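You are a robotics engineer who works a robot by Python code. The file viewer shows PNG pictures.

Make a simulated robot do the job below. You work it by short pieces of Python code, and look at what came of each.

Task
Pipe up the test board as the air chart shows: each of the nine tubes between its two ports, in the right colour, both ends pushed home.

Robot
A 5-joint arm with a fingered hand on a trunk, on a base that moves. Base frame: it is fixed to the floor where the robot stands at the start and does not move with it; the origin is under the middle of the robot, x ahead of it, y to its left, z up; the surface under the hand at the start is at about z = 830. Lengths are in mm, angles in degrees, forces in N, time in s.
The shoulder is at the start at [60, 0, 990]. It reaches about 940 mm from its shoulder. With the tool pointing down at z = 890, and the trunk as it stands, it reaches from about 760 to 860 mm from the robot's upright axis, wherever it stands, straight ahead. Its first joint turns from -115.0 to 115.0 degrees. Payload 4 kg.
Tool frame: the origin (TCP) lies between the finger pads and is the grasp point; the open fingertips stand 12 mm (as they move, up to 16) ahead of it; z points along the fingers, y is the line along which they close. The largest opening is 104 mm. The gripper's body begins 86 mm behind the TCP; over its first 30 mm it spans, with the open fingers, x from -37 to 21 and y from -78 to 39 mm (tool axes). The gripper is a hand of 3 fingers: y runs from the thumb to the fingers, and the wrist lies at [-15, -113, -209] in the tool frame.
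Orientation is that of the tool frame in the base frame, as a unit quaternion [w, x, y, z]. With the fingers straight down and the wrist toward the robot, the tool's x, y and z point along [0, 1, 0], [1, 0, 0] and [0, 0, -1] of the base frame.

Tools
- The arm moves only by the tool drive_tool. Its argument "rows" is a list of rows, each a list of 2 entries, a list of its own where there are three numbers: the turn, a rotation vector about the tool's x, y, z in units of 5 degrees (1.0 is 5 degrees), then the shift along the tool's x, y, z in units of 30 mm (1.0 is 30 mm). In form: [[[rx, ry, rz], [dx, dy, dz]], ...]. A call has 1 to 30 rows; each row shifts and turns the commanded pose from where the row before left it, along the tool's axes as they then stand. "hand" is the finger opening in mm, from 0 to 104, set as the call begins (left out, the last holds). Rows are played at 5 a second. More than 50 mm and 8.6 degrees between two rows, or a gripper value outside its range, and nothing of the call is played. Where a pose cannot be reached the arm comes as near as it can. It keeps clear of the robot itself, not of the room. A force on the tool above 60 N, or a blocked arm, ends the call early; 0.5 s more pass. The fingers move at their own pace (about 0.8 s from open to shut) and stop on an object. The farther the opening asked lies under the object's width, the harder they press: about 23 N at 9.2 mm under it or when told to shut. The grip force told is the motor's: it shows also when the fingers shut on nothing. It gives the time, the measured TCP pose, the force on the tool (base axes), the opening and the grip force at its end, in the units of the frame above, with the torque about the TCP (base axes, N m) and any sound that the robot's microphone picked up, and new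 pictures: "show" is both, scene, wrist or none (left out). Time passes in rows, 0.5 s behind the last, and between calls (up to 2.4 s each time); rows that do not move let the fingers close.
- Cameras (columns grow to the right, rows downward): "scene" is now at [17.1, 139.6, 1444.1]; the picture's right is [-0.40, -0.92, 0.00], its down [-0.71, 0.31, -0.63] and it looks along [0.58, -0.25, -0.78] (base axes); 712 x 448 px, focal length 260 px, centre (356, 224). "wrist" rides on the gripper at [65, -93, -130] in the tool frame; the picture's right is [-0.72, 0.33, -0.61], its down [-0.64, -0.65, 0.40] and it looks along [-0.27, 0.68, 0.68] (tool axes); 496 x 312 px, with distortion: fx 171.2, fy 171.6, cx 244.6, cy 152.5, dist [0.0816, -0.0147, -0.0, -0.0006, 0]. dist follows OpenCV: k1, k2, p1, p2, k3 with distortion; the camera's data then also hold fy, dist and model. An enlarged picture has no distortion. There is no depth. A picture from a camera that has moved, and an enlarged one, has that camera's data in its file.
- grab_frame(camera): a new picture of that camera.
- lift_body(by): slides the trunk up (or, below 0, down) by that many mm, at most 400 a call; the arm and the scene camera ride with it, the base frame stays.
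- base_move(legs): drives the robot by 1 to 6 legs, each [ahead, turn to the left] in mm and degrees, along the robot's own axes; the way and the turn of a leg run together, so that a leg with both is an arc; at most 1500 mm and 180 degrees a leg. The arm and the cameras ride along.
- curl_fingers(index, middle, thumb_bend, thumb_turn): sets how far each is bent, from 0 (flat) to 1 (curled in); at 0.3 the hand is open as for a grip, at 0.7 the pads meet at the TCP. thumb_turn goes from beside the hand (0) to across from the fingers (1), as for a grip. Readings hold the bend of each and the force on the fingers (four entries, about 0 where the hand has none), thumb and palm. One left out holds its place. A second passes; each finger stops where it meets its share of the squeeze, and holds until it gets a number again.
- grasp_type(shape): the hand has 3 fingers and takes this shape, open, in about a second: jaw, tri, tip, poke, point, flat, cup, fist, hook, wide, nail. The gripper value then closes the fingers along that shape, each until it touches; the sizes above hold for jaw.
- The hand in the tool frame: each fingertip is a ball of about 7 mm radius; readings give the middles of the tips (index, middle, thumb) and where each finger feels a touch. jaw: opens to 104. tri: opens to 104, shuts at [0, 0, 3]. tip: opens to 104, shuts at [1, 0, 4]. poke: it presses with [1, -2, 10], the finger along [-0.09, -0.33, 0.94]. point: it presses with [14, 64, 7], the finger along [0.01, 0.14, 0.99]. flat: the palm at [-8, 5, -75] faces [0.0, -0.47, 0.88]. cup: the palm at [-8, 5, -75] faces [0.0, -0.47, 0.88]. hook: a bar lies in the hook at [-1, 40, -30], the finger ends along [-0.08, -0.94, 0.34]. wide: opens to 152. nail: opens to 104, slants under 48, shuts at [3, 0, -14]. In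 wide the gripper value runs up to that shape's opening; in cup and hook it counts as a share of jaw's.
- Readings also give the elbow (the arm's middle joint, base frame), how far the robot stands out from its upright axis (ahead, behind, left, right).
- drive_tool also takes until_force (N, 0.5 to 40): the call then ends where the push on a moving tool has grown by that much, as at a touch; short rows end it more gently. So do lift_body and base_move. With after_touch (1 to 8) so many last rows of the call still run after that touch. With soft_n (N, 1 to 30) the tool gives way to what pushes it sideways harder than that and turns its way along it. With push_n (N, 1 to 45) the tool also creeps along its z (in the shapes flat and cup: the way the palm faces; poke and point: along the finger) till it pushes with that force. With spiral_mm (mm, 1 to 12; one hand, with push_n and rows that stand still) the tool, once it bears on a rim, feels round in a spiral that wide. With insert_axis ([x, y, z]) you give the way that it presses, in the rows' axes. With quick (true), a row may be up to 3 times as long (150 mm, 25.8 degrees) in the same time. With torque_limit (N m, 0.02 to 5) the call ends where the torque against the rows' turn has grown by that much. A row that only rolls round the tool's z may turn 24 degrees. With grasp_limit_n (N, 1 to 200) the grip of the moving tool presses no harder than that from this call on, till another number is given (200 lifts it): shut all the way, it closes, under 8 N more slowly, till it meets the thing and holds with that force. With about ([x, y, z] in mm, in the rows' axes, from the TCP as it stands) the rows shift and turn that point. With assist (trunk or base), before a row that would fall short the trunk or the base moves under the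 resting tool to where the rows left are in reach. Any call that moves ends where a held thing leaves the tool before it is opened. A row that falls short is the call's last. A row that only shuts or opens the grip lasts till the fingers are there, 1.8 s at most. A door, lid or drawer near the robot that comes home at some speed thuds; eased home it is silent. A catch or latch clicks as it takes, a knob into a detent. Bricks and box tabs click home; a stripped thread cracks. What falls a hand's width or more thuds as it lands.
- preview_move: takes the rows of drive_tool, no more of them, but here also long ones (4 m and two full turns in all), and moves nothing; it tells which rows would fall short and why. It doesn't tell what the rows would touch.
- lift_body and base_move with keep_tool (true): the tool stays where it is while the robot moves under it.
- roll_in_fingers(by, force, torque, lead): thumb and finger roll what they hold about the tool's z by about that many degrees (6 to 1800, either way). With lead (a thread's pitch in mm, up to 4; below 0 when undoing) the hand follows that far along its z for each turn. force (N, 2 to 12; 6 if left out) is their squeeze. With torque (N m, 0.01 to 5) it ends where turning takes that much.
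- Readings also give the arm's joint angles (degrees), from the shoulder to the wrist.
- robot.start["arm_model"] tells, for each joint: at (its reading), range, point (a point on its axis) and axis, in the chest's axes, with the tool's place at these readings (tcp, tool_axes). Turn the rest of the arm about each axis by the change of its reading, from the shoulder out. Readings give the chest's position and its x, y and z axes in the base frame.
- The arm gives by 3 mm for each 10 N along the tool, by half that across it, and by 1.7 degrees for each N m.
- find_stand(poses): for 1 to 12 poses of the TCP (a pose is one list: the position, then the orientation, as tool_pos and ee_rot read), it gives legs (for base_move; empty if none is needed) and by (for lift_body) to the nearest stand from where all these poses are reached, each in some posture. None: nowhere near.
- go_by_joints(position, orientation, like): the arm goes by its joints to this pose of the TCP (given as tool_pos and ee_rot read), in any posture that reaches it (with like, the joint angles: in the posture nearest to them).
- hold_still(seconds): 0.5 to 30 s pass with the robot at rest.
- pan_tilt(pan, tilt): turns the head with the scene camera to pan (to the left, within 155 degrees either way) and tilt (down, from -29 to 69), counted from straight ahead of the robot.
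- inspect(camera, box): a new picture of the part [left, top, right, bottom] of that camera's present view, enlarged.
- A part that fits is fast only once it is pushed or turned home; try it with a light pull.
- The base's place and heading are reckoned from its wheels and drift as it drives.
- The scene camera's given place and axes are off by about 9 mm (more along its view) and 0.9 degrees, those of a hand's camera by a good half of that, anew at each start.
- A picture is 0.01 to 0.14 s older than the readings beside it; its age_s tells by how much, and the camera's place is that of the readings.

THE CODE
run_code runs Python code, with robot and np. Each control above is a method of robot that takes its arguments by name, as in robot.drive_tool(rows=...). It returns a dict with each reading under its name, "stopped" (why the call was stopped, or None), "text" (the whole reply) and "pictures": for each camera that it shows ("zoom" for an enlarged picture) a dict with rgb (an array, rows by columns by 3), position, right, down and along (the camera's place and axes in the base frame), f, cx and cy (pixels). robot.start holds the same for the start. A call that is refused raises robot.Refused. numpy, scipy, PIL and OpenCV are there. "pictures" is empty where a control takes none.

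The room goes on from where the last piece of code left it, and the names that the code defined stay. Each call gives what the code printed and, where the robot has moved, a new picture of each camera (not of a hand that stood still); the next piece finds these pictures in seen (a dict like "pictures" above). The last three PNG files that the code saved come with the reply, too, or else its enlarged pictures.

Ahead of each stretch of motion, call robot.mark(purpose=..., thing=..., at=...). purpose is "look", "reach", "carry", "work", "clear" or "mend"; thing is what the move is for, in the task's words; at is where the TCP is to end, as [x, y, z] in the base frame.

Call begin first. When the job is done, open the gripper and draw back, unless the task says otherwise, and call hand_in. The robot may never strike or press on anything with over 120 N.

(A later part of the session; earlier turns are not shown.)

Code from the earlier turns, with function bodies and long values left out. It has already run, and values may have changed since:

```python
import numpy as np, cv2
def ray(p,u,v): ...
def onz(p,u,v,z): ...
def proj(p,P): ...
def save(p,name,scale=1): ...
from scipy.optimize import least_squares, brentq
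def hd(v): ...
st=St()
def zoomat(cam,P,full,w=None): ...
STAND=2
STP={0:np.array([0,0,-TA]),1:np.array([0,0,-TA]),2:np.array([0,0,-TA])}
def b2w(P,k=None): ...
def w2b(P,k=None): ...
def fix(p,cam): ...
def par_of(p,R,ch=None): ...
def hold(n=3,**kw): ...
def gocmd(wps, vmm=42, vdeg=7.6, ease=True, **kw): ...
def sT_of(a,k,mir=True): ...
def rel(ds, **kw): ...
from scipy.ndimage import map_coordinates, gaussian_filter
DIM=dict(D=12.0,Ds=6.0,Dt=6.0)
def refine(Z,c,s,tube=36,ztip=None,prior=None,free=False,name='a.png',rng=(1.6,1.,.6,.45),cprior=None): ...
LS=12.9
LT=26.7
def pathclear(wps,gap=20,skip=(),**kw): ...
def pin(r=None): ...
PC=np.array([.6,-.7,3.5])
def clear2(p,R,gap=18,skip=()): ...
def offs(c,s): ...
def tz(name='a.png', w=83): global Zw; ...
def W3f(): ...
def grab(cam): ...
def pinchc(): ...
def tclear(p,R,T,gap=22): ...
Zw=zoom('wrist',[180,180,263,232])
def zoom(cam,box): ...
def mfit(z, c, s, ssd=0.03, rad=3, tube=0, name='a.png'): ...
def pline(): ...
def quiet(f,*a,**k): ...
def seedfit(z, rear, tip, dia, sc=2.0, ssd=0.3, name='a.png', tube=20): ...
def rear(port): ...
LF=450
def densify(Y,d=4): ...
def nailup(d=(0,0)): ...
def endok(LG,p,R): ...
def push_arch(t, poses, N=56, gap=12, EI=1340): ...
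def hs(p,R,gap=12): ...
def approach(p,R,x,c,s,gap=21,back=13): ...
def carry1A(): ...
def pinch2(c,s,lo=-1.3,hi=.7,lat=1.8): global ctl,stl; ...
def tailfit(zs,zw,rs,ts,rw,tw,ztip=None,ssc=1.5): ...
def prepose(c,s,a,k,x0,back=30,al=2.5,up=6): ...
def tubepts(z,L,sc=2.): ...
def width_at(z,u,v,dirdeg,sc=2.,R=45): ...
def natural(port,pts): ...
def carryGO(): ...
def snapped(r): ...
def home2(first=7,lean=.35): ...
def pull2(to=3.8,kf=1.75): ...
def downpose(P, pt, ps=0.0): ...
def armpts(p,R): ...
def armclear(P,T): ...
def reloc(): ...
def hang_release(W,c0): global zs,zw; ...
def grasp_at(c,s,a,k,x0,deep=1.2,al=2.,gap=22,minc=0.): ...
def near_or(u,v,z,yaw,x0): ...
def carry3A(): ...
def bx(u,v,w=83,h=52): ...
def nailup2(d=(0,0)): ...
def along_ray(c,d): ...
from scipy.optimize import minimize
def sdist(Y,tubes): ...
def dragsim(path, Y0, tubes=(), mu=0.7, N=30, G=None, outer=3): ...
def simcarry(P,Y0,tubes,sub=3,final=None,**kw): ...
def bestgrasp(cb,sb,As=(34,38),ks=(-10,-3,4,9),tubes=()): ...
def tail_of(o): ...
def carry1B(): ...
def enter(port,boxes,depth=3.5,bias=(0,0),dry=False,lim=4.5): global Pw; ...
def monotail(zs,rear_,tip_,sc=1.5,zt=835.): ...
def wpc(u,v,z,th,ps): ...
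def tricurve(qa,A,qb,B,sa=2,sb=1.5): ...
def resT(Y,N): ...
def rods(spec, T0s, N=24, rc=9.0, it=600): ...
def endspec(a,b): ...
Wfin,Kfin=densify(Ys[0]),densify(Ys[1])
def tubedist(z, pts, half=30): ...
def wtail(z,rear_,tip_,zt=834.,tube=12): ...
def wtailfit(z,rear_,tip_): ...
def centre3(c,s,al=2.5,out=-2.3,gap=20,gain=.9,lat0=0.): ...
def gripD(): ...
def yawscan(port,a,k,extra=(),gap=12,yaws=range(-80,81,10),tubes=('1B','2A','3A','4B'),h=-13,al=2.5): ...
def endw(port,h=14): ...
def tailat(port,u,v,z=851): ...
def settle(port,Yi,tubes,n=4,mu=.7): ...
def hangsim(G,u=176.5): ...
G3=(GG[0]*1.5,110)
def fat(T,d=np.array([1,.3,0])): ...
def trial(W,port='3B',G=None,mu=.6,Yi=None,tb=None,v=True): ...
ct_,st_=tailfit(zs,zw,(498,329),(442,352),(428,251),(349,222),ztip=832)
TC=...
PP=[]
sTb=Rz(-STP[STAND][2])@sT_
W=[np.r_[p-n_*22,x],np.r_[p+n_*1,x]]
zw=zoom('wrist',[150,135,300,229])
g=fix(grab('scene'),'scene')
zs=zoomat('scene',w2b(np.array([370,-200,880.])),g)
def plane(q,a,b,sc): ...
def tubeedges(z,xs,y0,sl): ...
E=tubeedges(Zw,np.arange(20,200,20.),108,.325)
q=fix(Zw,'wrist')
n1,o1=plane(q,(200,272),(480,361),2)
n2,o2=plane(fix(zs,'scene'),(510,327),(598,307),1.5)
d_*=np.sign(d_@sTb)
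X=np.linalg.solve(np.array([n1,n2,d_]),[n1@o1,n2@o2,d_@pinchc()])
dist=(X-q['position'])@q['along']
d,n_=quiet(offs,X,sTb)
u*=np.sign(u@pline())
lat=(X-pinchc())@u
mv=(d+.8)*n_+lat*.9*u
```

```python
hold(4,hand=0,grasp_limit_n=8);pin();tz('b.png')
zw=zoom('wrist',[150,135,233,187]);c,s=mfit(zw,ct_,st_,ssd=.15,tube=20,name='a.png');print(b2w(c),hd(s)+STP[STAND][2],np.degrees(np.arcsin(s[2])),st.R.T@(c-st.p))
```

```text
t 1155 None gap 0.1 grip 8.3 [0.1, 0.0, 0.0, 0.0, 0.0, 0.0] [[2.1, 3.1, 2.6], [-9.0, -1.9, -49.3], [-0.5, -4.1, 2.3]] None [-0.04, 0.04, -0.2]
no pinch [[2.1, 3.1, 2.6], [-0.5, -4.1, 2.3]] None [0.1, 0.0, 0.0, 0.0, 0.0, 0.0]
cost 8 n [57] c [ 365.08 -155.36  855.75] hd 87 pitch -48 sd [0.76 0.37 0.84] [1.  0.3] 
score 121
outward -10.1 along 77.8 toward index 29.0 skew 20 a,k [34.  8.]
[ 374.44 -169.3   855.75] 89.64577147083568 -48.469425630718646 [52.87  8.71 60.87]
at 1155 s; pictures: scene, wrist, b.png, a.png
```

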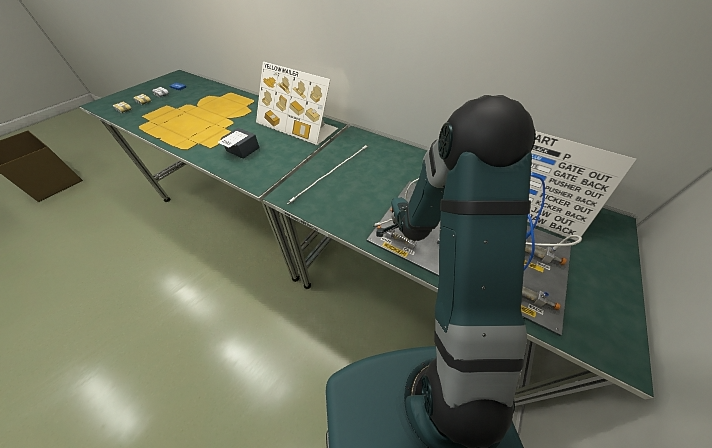

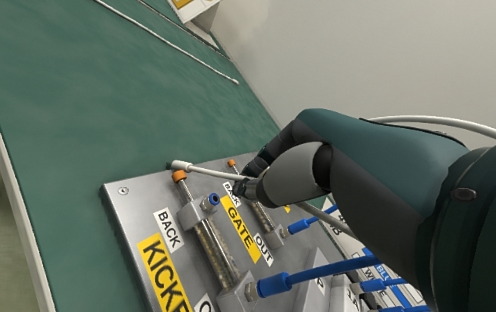

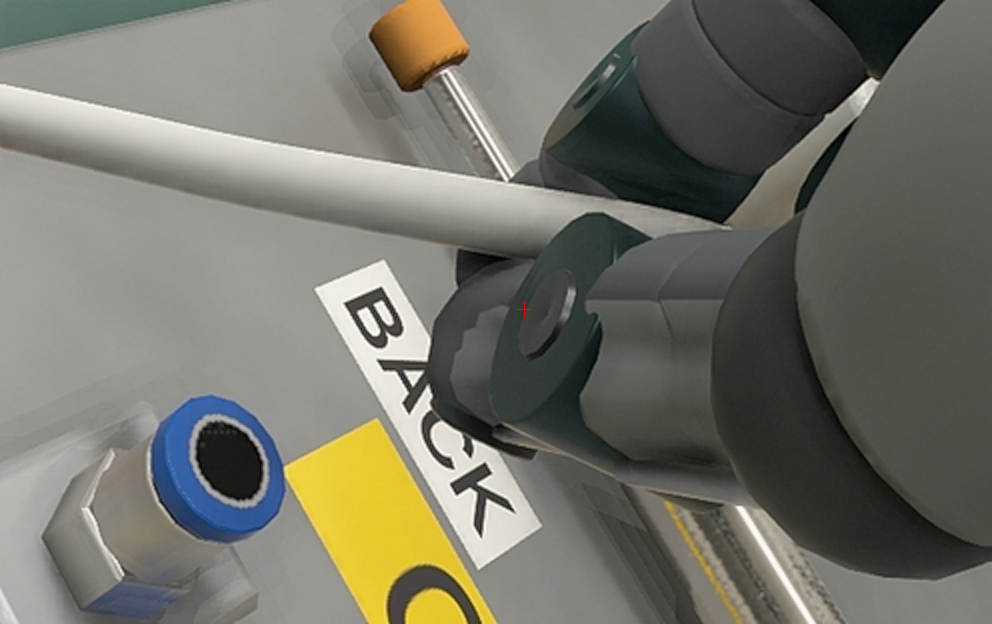

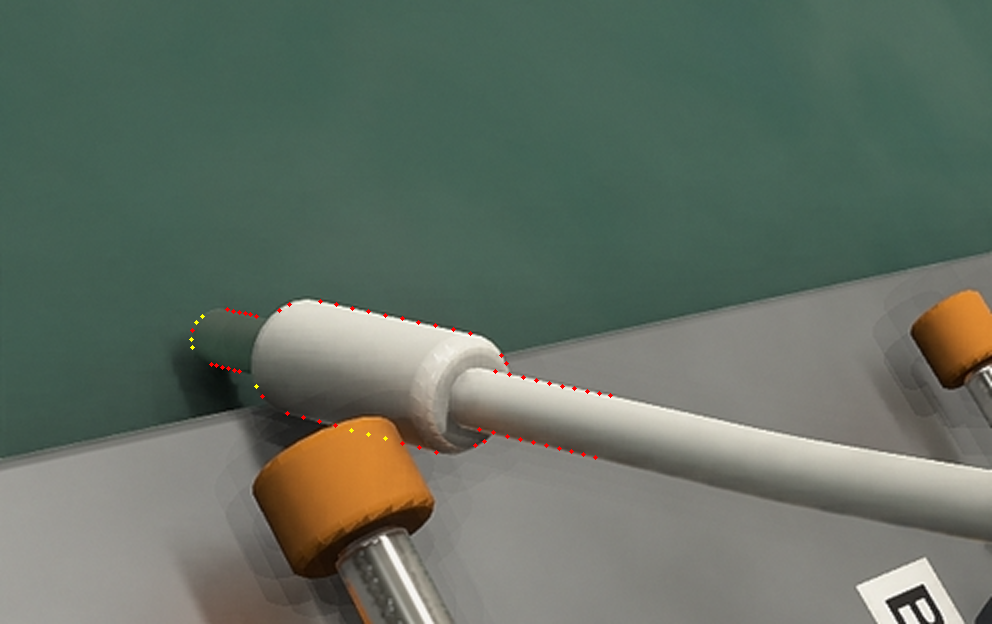

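```python
def ringrod(A,Rg,s0,G=None,N=30,T0=None):
    w,mp=G or G3;h=LF/N;a0=np.array([0,0,1.]);d=(Rg-A)*[1,1,0];d/=np.linalg.norm(d);t=np.linspace(.05,2.6,N+1)
    if T0 is None: T0=np.cos(t)[:,None]*a0+np.sin(t)[:,None]*d
    ln=np.r_[np.full(N,h),LS];ms=np.r_[np.full(N,w*h),w*mp];j=int(s0/h);f=s0/h-j;k=np.full(N+1,1/h);k[0]=k[-1]=2/h
    def E(x):
        X=x.reshape(-1,3);n=np.linalg.norm(X,axis=1)[:,None];T=X/n;D=np.diff(np.r_[a0[None],T],axis=0);e=.5*(k*(D**2).sum(1)).sum();g=k[:,None]*D;g[:-1]-=(k[:,None]*D)[1:]
        Y=A+np.cumsum(T*ln[:,None],0);F=np.zeros_like(Y);e+=(ms*Y[:,2]).sum();F[:,2]+=ms
        r=Y[j-1]*(1-f)+Y[j]*f-Rg;e+=.5e-4*r@r;F[j-1]+=1e-4*r*(1-f);F[j]+=1e-4*r*f;E.F=-1e-4*r
        g+=ln[:,None]*np.cumsum(F[::-1],0)[::-1];g=(g-T*(g*T).sum(1)[:,None])/n;e+=.01*((n-1)**2).sum();g+=.02*(n-1)*T
        return e*100,g.ravel()*100
    so=minimize(E,T0.ravel(),jac=True,method='L-BFGS-B',options=dict(maxiter=3000,maxfun=4000,ftol=1e-13,gtol=1e-7));T=so.x.reshape(-1,3);T/=np.linalg.norm(T,axis=1)[:,None];E(so.x)
    Y=A+np.cumsum(T*ln[:,None],0);ft=E.F@T[j];return Y,T,ft/np.linalg.norm(E.F-ft*T[j])
for Rg in ((378,-225,955),(340,-250,965),(335,-262,940),(330,-262,930)):
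    for s0 in (385,360,330):
        Y,T,r_=ringrod(rear('3B'),np.array(Rg,float),s0);print(Rg,s0,'tip',(Y[-1]+LT*T[-1]).round(),'hd %.0f p %.0f'%(hd(T[-1]),np.degrees(np.arcsin(T[-1,2]))),'friction needed %.2f'%r_)
```

```text
(378, -225, 955) 385 tip [ 360. -160.  874.] hd 106 p -51 friction needed -5.07
(378, -225, 955) 360 tip [ 354. -140.  859.] hd 106 p -49 friction needed -1.30
(378, -225, 955) 330 tip [ 347. -112.  848.] hd 106 p -46 friction needed 0.46
(340, -250, 965) 385 tip [ 314. -192.  881.] hd 115 p -54 friction needed -15.93
(340, -250, 965) 360 tip [ 305. -174.  865.] hd 115 p -52 friction needed -2.56
(340, -250, 965) 330 tip [ 294. -149.  851.] hd 115 p -49 friction needed -0.09
(335, -262, 940) 385 tip [ 311. -214.  849.] hd 117 p -60 friction needed -18.61
(335, -262, 940) 360 tip [ 303. -198.  831.] hd 117 p -58 friction needed -5.37
(335, -262, 940) 330 tip [ 292. -175.  813.] hd 117 p -55 friction needed -0.54
(330, -262, 930) 385 tip [ 306. -215.  839.] hd 117 p -61 friction needed -34.72
(330, -262, 930) 360 tip [ 297. -199.  821.] hd 117 p -58 friction needed -4.15
(330, -262, 930) 330 tip [ 285. -176.  803.] hd 117 p -55 friction needed -0.31
at 1155 s; pictures: none, as the robot has not moved
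```

```python
robot.mark(purpose='mend',thing='pinch on the white 3B tube',at=st.p.round().tolist())
q=fix(Zw,'wrist');ry=pinchc()-q['position'];ry/=np.linalg.norm(ry);ry-=sTb*(ry@sTb);ry/=np.linalg.norm(ry);print(ry@n_,ry@u)
mv=-3.2*ry;rel([mv/2,mv/2,[0,0,0],[0,0,0]],hand=15);tz('b.png')
def tubew(xs=np.arange(150,250,10.),y0=None,sl=.34):
    E=tubeedges(Zw,xs,y0,sl);a=np.polyfit(E[:,0],E[:,1],1);b=np.polyfit(E[:,0],E[:,2],1);print((E*2).round(1).tolist());return a,b
E=tubeedges(Zw,np.arange(20,200,20.),74,.34);print(E*2,(E[:,2]-E[:,1])*2*np.cos(np.arctan(.34)))
```

```text
0.8441056115887282 0.5361769451257848
t 1156 None pos [ 366.4 -213.5  912.5] F [-0.6, 0.0, 0.7] [-0.18, 0.24, 0.03] fing [0.0, 0.1, 0.1, 0.0, 0.0, 0.0] []
[[ 40.  106.5 172.5]
 [ 80.  119.1 187.1]
 [120.  130.7 198.7]
 [160.  144.8 214.8]
 [200.  158.9 229.4]
 [240.  170.5 242.5]
 [280.  184.6 257.1]
 [320.  196.7 272.7]
 [360.  210.8 298.8]] [62.49 64.38 64.38 66.27 66.75 68.17 68.64 71.95 83.32]
at 1156 s; pictures: scene, wrist, b.png
```

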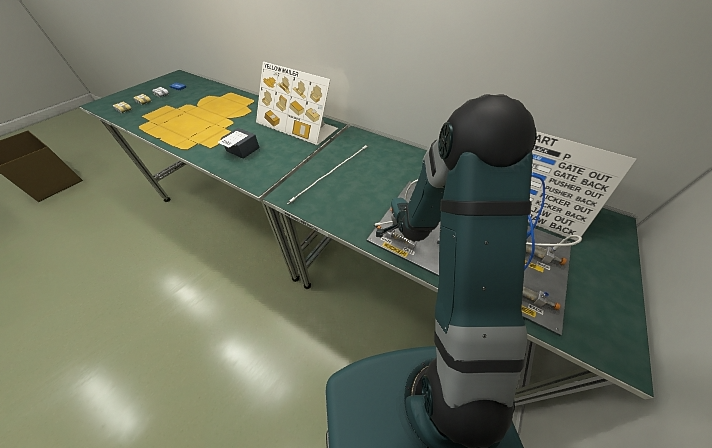

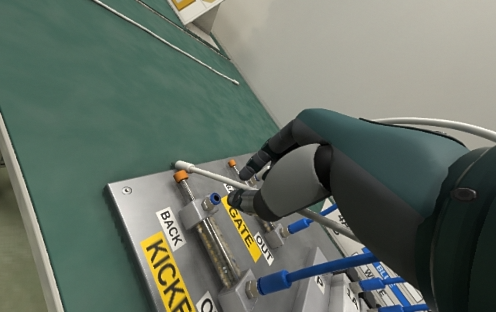

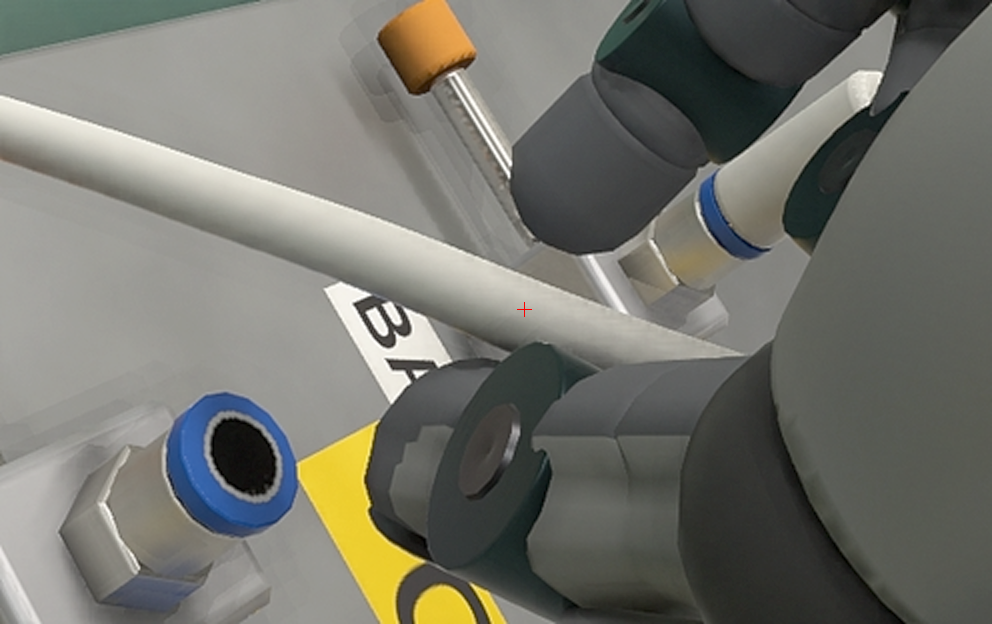

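```python
q=fix(Zw,'wrist');n1,o1=plane(q,(280,221),(524,308),2)
for A_,B_ in ((PP[0],TC[1]),(PP[1],TC[2]),(PP[2],TC[3]),(PP[3],TC[4])):
    a_,b_=w2b(A_),w2b(B_);d_=(b_-a_)/np.linalg.norm(b_-a_);t=n1@(o1-a_)/(n1@d_);X=a_+t*d_;print(b2w(X),'angle %.0f'%np.degrees(np.arcsin(abs(n1@d_))),proj(q,X)*2);offs(X,sTb)
print(DIM,(pinchc()-q['position'])@q['along'],q['f'])
```

```text
[ 453.1  -176.96  814.8 ] angle 2 [182.52 186.24]
outward 65.5 along 103.1 toward index 63.5 skew 11 a,k [35.  8.]
[ 527.82 -180.85  771.75] angle 2 [327.65 237.99]
outward 135.0 along 132.3 toward index 110.3 skew 11 a,k [35.  8.]
[ 661.47 -198.72  705.04] angle 1 [522.07 307.31]
outward 260.2 along 169.5 toward index 190.5 skew 11 a,k [35.  8.]
[ 747.75 -213.93  665.44] angle 1 [614.29 340.19]
outward 341.3 along 188.5 toward index 241.1 skew 11 a,k [35.  8.]
{'D': 11.9, 'Ds': 6.0, 'Dt': 5.7} 175.27449141796976 1028.0
at 1156 s; pictures: none, as the robot has not moved
```

```python
zw=zoom('wrist',[165,150,248,202]);save(zw,'a.png',2);q=fix(zw,'wrist')
c,s=mfit(zw,ct_,st_,ssd=.15,tube=20,name=None);print(b2w(c),b2w(ct_))
ua=np.array(proj(q,c-(LS+6)*s));ub=np.array(proj(q,pinchc()));sl=(ub[1]-ua[1])/(ub[0]-ua[0]);xs=np.arange(ua[0]+8,ub[0]-40,12.)
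E=tubeedges(zw,xs,ua[1]+8*sl,sl);wd=(E[:,2]-E[:,1])*np.cos(np.arctan(sl));print(np.c_[E,wd].round(1))
for x_,a_,b_,w_ in np.c_[E,wd][::3]:
    o_,d=ray(q,x_,(a_+b_)/2);D=5.7*q['f']/w_;print(b2w(o_+d*D/(d@q['along'])).round(1),round(D))
print((ct_-(LS+8)*st_-q['position'])@q['along'],(pinchc()-q['position'])@q['along'])
```

```text
cost 9 n [58] c [ 366.76 -155.84  854.5 ] hd 78 pitch -47 sd [0.86 0.4  0.92] [0.9 0.2] 
score 114
outward -11.1 along 77.9 toward index 16.0 skew 16 a,k [31. 13.]
[ 376.14 -169.71  854.5 ] [ 379.43 -170.35  853.82]
[[184.8 106.7 139.5  31. ]
 [196.8 110.3 143.3  31.3]
 [208.8 113.6 147.3  32. ]
 [220.8 117.7 151.4  32. ]
 [232.8 121.5 155.5  32.2]
 [244.8 125.5 159.3  32. ]
 [256.8 128.3 164.6  34.3]
 [268.8 132.4 168.6  34.3]
 [280.8 137.5 172.7  33.4]
 [292.8 141.3 177.3  34.1]
 [304.8 145.3 181.3  34.1]
 [316.8 148.4 185.4  35. ]
 [328.8 152.4 189.7  35.3]
 [340.8 156.3 194.5  36.2]
 [352.8 160.6 199.3  36.7]
 [364.8 164.6 208.4  41.4]
 [376.8 169.4 210.7  39.1]
 [388.8 173.5 214.5  38.8]
 [400.8 178.3 225.5  44.8]]
[ 367.5 -186.5  876.5] 190
[ 366.6 -193.1  883.8] 185
[ 360.2 -201.2  895.6] 172
[ 364.  -205.9  897.6] 173
[ 362.3 -211.7  904.4] 167
[ 345.5 -220.3  922.6] 142
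[ 339.3 -225.9  931.2] 132
204.52291482644253 175.27449141796976
at 1156 s; pictures: a.png
```

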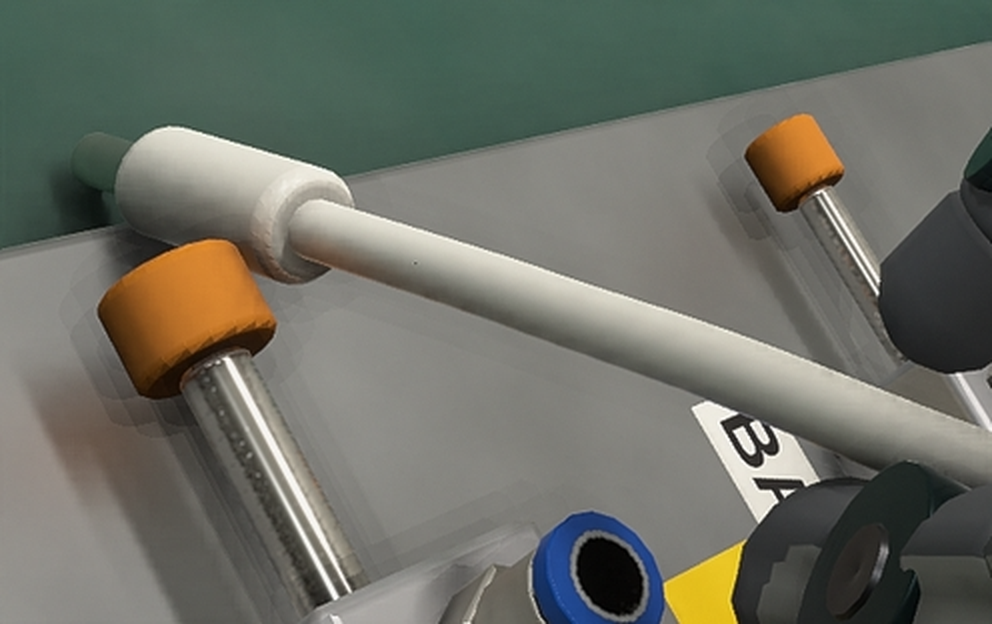

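```python
def tubedepth(Dt=6.05):
    global zw
    zw=zoom('wrist',[165,150,248,202]);q=fix(zw,'wrist');c_,s_=quiet(mfit,zw,c,s,ssd=.15,tube=20,name=None)
    ua=np.array(proj(q,c_-(LS+6)*s_));ub=np.array(proj(q,pinchc()));sl=(ub[1]-ua[1])/(ub[0]-ua[0]);xs=np.arange(ua[0]+8,ub[0]-85,5.)
    E=tubeedges(zw,xs,ua[1]+8*sl,sl);wd=(E[:,2]-E[:,1])*np.cos(np.arctan(sl));f_=least_squares(lambda k:k[0]+k[1]*(xs-ub[0])-wd,[35,0],loss='soft_l1',f_scale=.3).x
    m_=np.polyfit(xs-ub[0],(E[:,1]+E[:,2])/2,2);o_,d=ray(q,ub[0],m_[2]);D=Dt*q['f']/f_[0];X=o_+d*D/(d@q['along'])
    print('plug',b2w(c_),'hd %.0f'%(hd(s_)+STP[STAND][2]),'depth %.1f vs %.1f'%(D,(pinchc()-q['position'])@q['along']),b2w(X));offs(X,s_);return X,s_
mv=-12*ry;print(clear2(st.p+mv,st.R,16));rel([mv/3]*3+[[0,0,0]]*2);tz('b.png');X,sX=tubedepth()
```

```text
(13.4, 30.7, [0.0, -21.0, -13.0])
t 1157 None pos [ 355.6 -209.1  915.9] F [0.5, 0.0, 0.7] [0.05, 0.07, -0.11] fing [0.0, 0.0, 0.0, 0.0, 0.0, 0.0] []
plug [ 372.96 -170.19  858.4 ] hd 76 depth 179.8 vs 175.2 [ 370.83 -222.64  909.45]
outward 3.6 along 2.8 toward index 2.3 skew 19 a,k [30. 17.]
at 1157 s; pictures: scene, wrist, b.png
```

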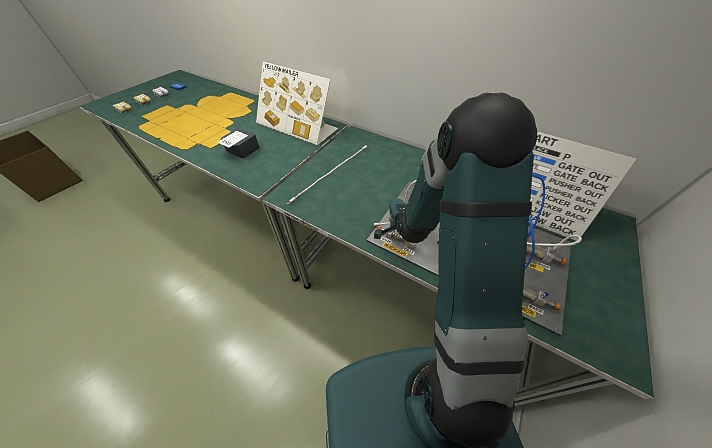

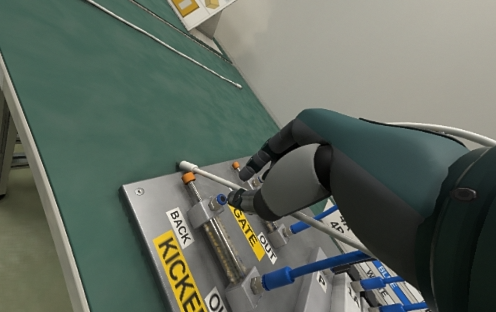

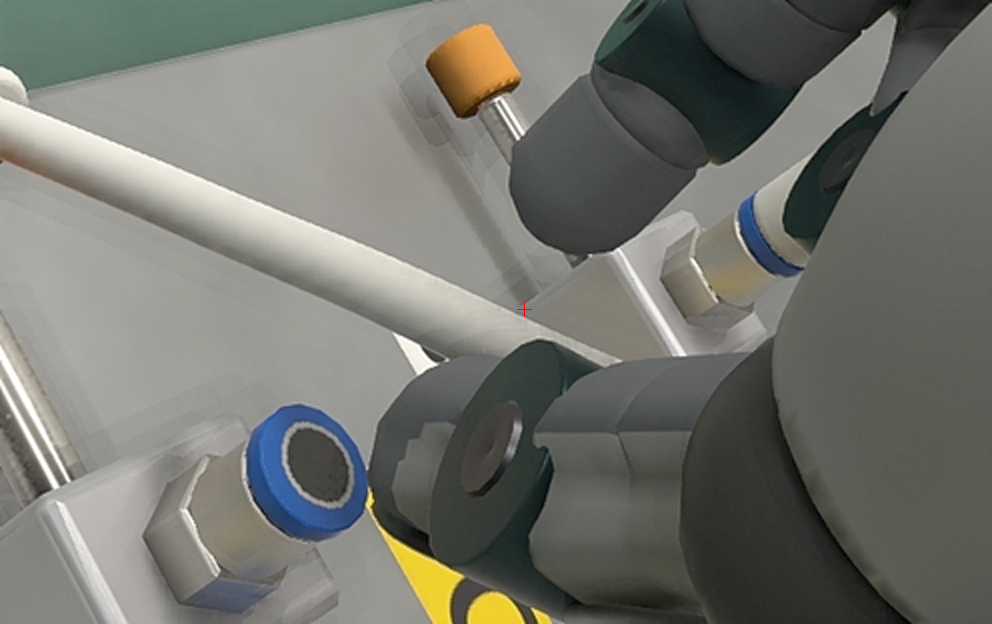

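```python
def tubefit(z,pts,xs,Dt=6.05):
    pts=np.array(pts,float)/2;k=np.polyfit(pts[:,0],pts[:,1],2);im=gaussian_filter(z['rgb'].astype(float).mean(2),.6);o=[]
    for x in np.array(xs)/2:
        y=np.polyval(k,x);sl=np.polyval(np.polyder(k),x);n=np.array([-sl,1])/np.hypot(sl,1);tt=np.array([1,sl])/np.hypot(sl,1);t=np.arange(-24,24,.1)
        pr=np.mean([map_coordinates(im,[y+n[1]*t+tt[1]*j,x+n[0]*t+tt[0]*j],order=1) for j in range(-3,4)],0);g=np.abs(np.gradient(gaussian_filter(pr,3)))
        a=t[t<-11][np.argmax(g[t<-11])];b=t[t>11][np.argmax(g[t>11])];o.append((x+n[0]*(a+b)/2,y+n[1]*(a+b)/2,b-a))
    o=np.array(o);print((o[:,2]*2).round(1));q=fix(z,'wrist');ub=proj(q,pinchc());f_=least_squares(lambda k:k[0]+k[1]*(o[:,0]-ub[0])-o[:,2],[35,0],loss='soft_l1',f_scale=.3).x;m_=np.polyfit(o[:,0]-ub[0],o[:,1],2);PX=[]
    for dx in (-60,0):
        o_,d=ray(q,ub[0]+dx,np.polyval(m_,dx));D=Dt*q['f']/(f_[0]+f_[1]*dx);PX.append(o_+d*D/(d@q['along']))
    s_=PX[0]-PX[1];s_/=np.linalg.norm(s_);print('depth %.1f'%D,b2w(PX[1]),'hd %.0f p %.0f'%(hd(s_)+STP[STAND][2],np.degrees(np.arcsin(s_[2]))));offs(PX[1],s_);return PX[1],s_
X,sX=tubefit(Zw,[(30,143),(220,221),(430,311)],np.arange(50,400,20));save(zw,'a.png',2)
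g=fix(grab('scene'),'scene');zs=zoomat('scene',w2b(np.array([370,-200,880.])),g);save(zs,'s.png',1.5)
```

```text
[58.4 58.6 59.4 59.6 60.2 60.8 61.4 62.  62.6 62.6 63.4 64.  64.4 65.  65.6 66.  66.4 67.2]
depth 176.1 [ 367.45 -225.81  909.67] hd 81 p -43
outward 3.6 along -0.3 toward index -2.1 skew 18 a,k [34. 16.]
at 1157 s; pictures: a.png, s.png
```

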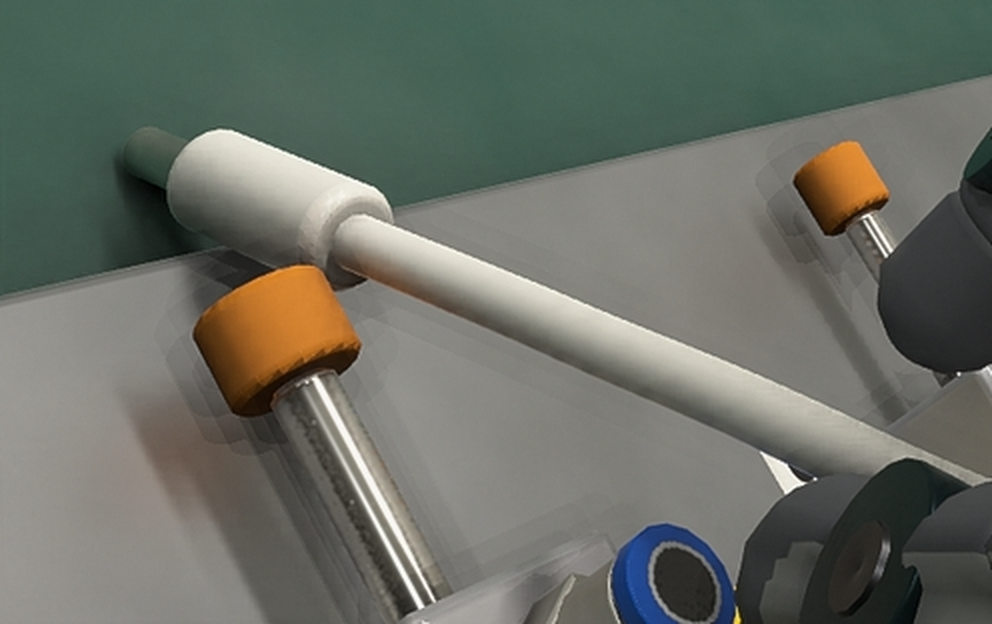

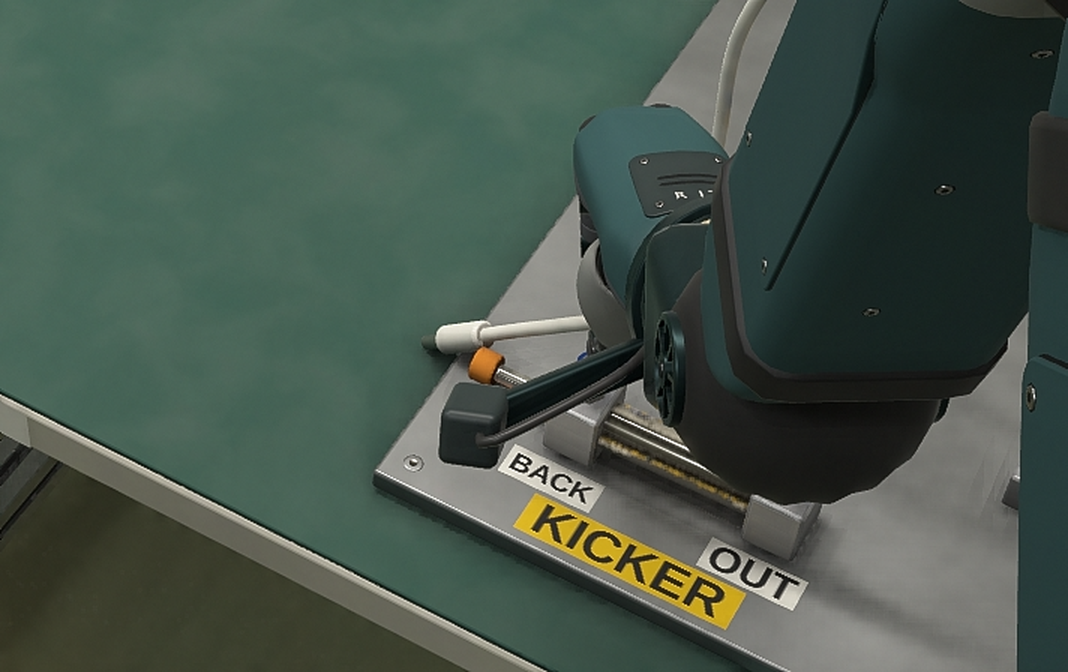

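```python
d,n_=quiet(offs,X,sX);u=np.cross(sX,n_);u*=np.sign(u@pline());lat=(X-pinchc())@u
mv=(d+.2)*n_+(lat+.5)*u;print(mv,clear2(st.p+mv,st.R,16))
rel([mv/2,mv/2,[0,0,0],[0,0,0]]);tz('b.png')
X,sX=tubefit(Zw,[(30,103),(220,181),(430,271)],np.arange(70,400,20))
```

```text
[ 0.78 -2.86 -2.82] (11.6, 28.7, [0.0, -21.0, -13.0])
t 1158 None pos [ 356.4 -211.5  913.2] F [0.4, -0.5, -0.4] [-0.02, -0.28, -0.09] fing [0.0, 0.0, 0.1, 0.0, 0.0, 0.0] []
[73.8 74.  74.8 74.2 75.4 94.  74.2 74.6 76.6 73.6 49.6 52.2 55.2 74.  56.8 81.  62.2]
depth 186.7 [ 377.17 -226.9   900.9 ] hd 134 p 2
outward 9.6 along -8.0 toward index 4.2 skew -9 a,k [ 95. -10.]
at 1158 s; pictures: scene, wrist, b.png
```

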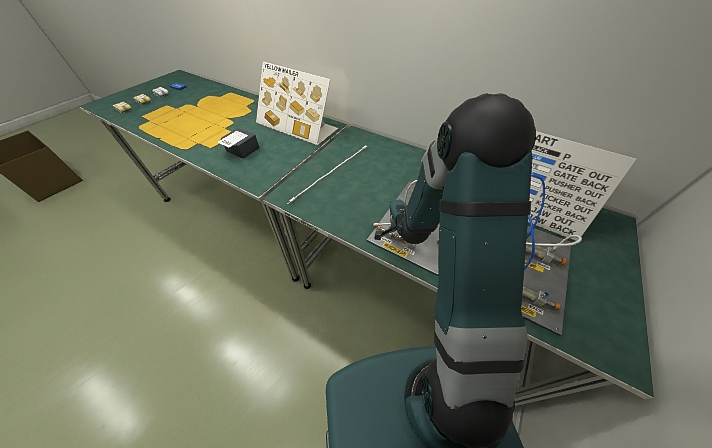

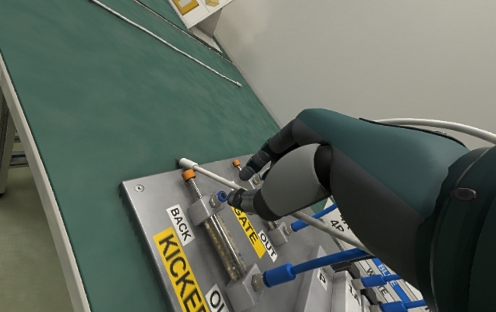

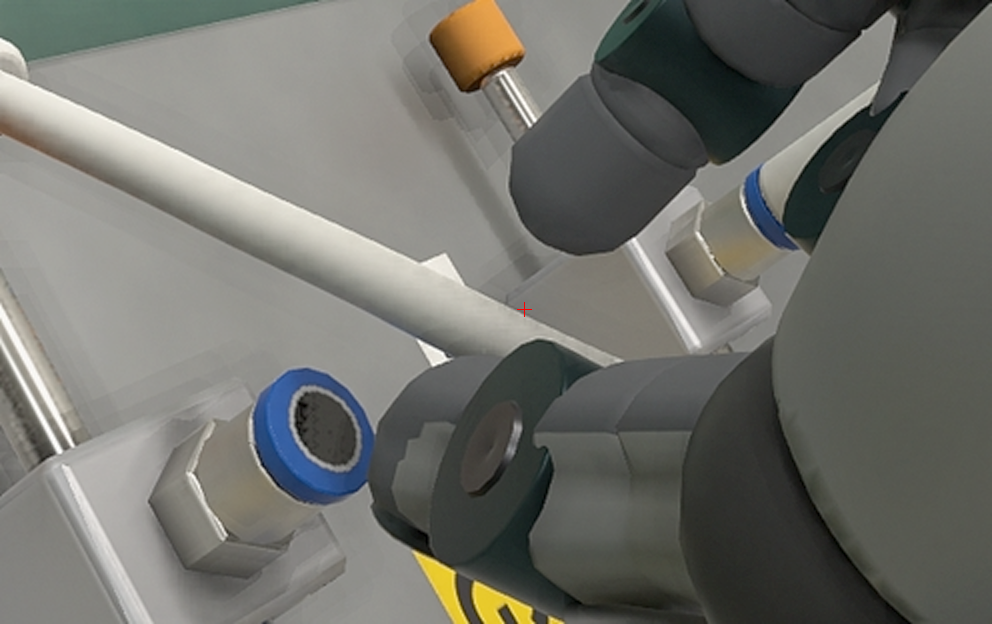

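```python
hold(4,hand=0,grasp_limit_n=8);pin();tz('b.png')
```

```text
t 1160 None gap 0.0 grip 8.4 [0.0, 0.0, 0.0, 0.0, 0.1, 0.0] [[0.6, 5.4, 4.8], [-9.1, -2.4, -54.3], [-1.1, -10.7, 3.3]] None [0.04, 0.24, 0.3]
no pinch [[0.6, 5.4, 4.8], [-1.1, -10.7, 3.3]] None [0.0, 0.0, 0.0, 0.0, 0.1, 0.0]
at 1160 s; pictures: scene, wrist, b.png
```

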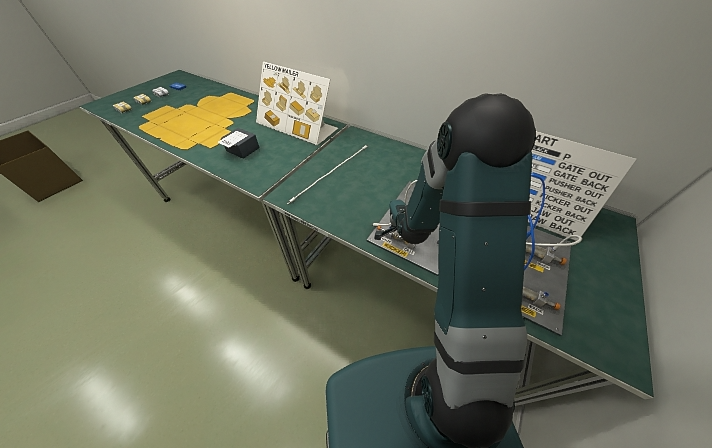

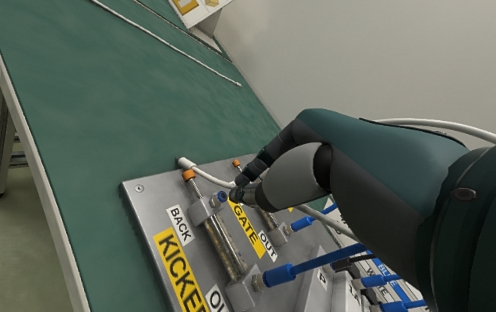

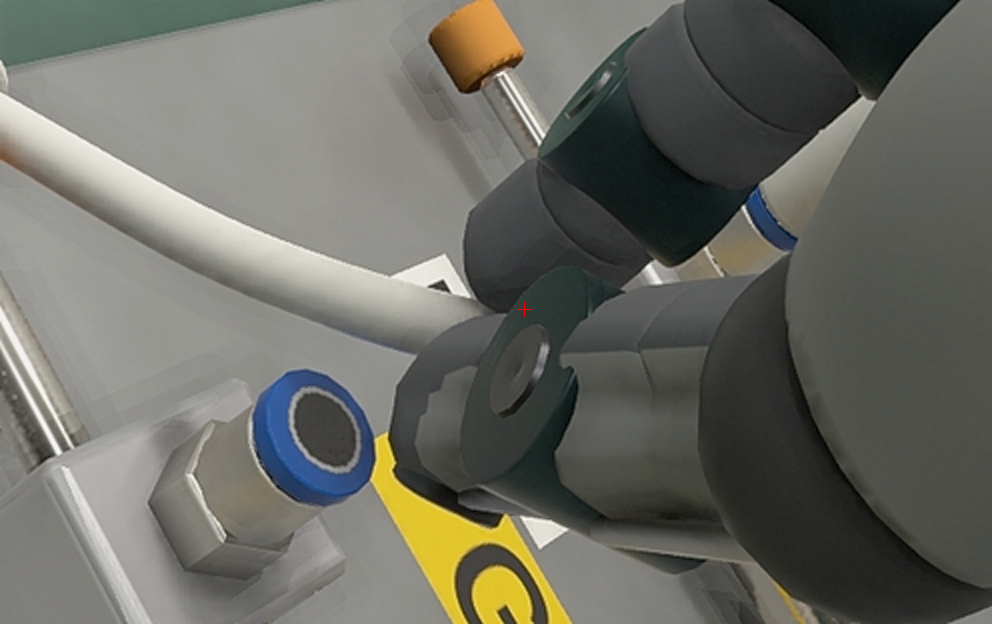

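```python
B0=b2w(st.p+st.R@PC);th0,ps0=par_of(st.p,st.R);print(B0,th0,ps0)
W=[wpc(B0[0],B0[1],B0[2]+28,th0,ps0-1),wpc(356,-236,962,38,-5),wpc(338,-260,958,38,-12),wpc(335,-267,946,38,-14)]
st.cmd=None;P=pathclear(W,8,vmm=18,vdeg=4);print([tclear(a,b,densify(Kfin),8)[0] for a,b in P])
robot.mark(purpose='carry',thing='free end of the white 3B tube, away from the rod cap',at=W[-1][:3].round().tolist())
r=gocmd(W,vmm=18,vdeg=4);tz('b.png');print(st.r['fingertips'])
zw=zoom('wrist',[150,150,250,213]);save(zw,'a.png',2)
g=fix(grab('scene'),'scene');zs=zoomat('scene',w2b(np.array([320,-230,870.])),g);save(zs,'s.png',1.5)
```

```text
[ 368.32 -224.97  909.55] 36.90164321654515 0.466653588283098
n 8 all ok True qmin [  7.  20.   0. 131.   0. -36. -14.] qmax [  8.  32.   0. 140.   0. -29.   0.]
[19.2, 34.8, 50.3, 64.3, 64.1, 57.2, 50.1, 46.8]
[52, 59, 62, 62, 56, 49, 45, 44]
t 1162 stop None pos [ 320.2 -252.3  949.5] err [-1.04 -1.01 -0.11] rot err 0.3 F [0.6, -0.6, 0.2] gap 0.0 grip 8.3
[[1.8, 4.8, 4.8], [-8.7, -1.9, -58.7], [-1.5, -9.9, 4.2]]
at 1162 s; pictures: scene, wrist, b.png, a.png, s.png
```

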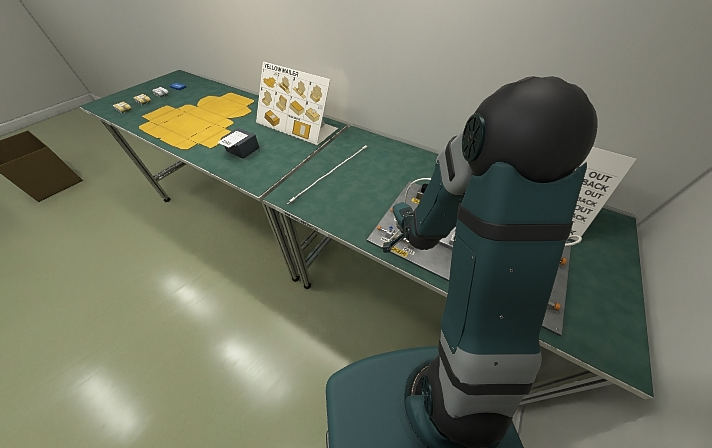

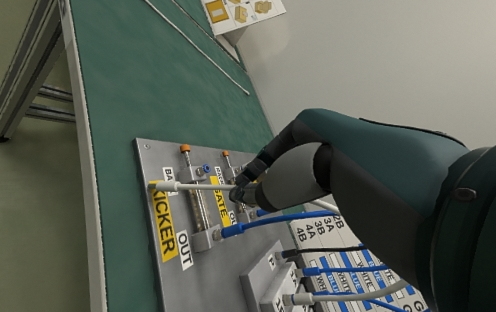

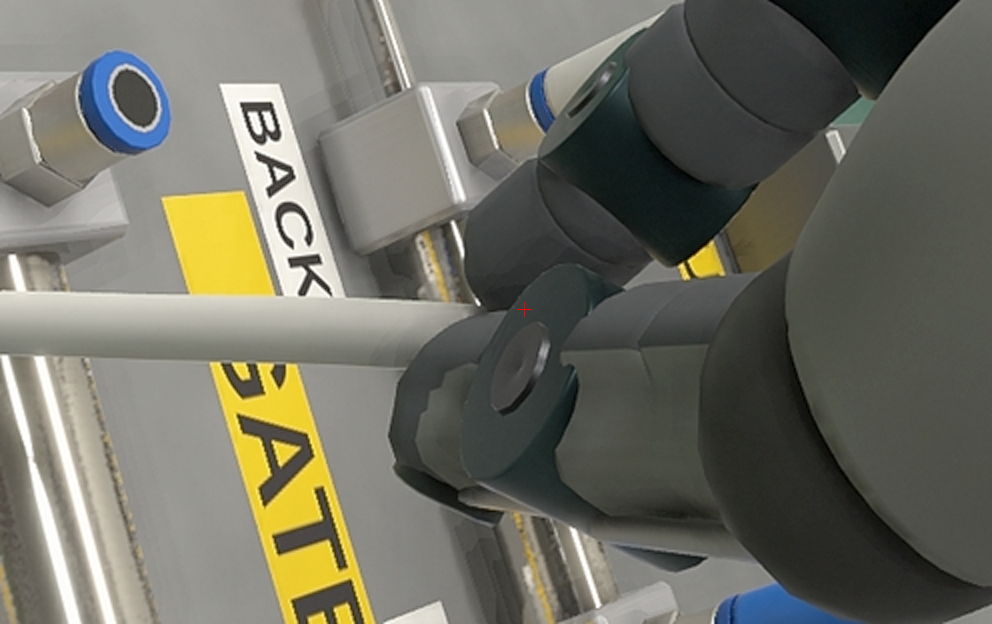

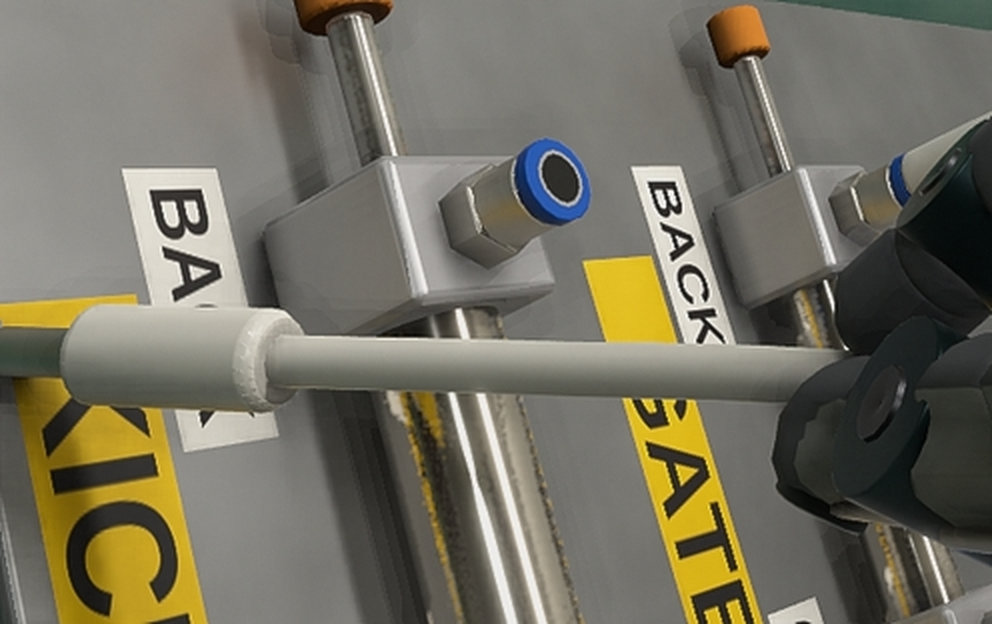

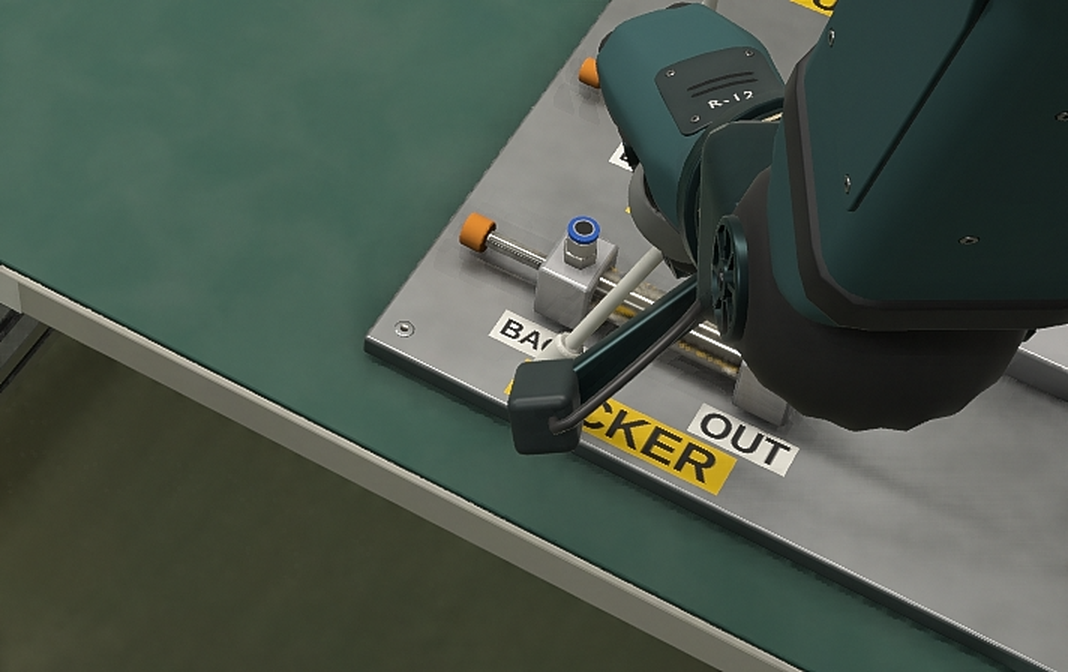

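```python
zw=zoom('wrist',[135,160,218,212]);save(zw,'b.png',2);q=fix(zw,'wrist')
s=st.R@sT_of(34,-3,True);c=pinchc()+80*s
o_,d=ray(q,*(np.array([200,357])/2*100/83*1+0));
zold=None
c0_=None
for L_ in (74,80,86):
  for a_ in (30,36,42):
    s_=st.R@sT_of(a_,-5,True);print(L_,a_,(np.array(proj(q,pinchc()+L_*s_))*2).round(),end=' | ')
```

```text
74 30 [558. 324.] | 74 36 [520. 273.] | 74 42 [486. 220.] | 80 30 [512. 324.] | 80 36 [469. 269.] | 80 42 [431. 213.] | 86 30 [466. 324.] | 86 36 [419. 266.] | 86 42 [378. 206.] |
at 1162 s; pictures: b.png
```

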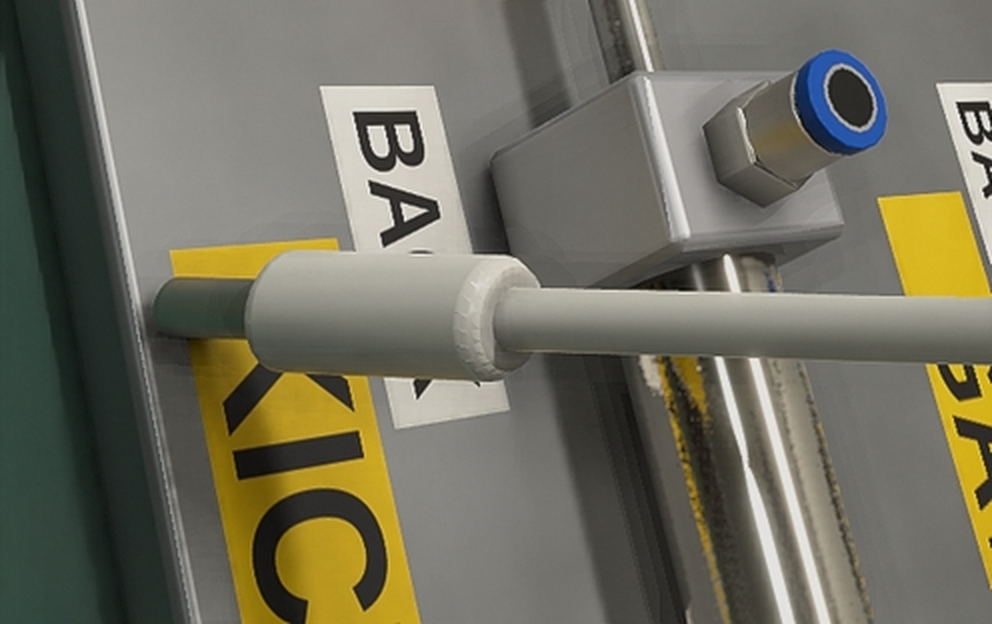

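```python
c,s=seedfit(zw,(500,319),(160,307),121,name='a.png',tube=25)
print('tip',b2w(c+LT*s),'pinch',b2w(pinchc()),np.linalg.norm(c-pinchc()))
q=fix(zw,'wrist');print('tip ray on board',b2w(onz(q,80,153.5,843.)))
c2,s2,_=refine({'wrist':zw,'scene':zs},c,s,tube=30,name='d.png');print(b2w(c2),b2w(c2+LT*s2),hd(s2)+STP[STAND][2],np.degrees(np.arcsin(s2[2])))
```

```text
cost 11 n [61] c [ 300.92 -222.73  867.85] hd 121 pitch -64 sd [0.68 0.22 0.88] [0.6 0.3] 
score 122 board [ 313.27 -239.39  867.85] hd 123 pitch -64
outward 1.6 along 85.2 toward index 0.8 skew 1 a,k [37. -8.]
tip [ 306.86 -229.57  843.87] pinch [ 333.24 -268.92  945.23] 85.19392274608357
tip ray on board [ 306.05 -229.22  843.  ]
cost 21 n [59, 5] c [ 302.06 -222.36  866.34] hd 126 pitch -62 sd [0.68 0.21 0.88] [0.8 0.3] 
[ 314.39 -238.98  866.34] [ 306.6  -229.14  842.77] 128.3473534113003 -61.96141197107275
at 1162 s; pictures: a.png, d.png
```

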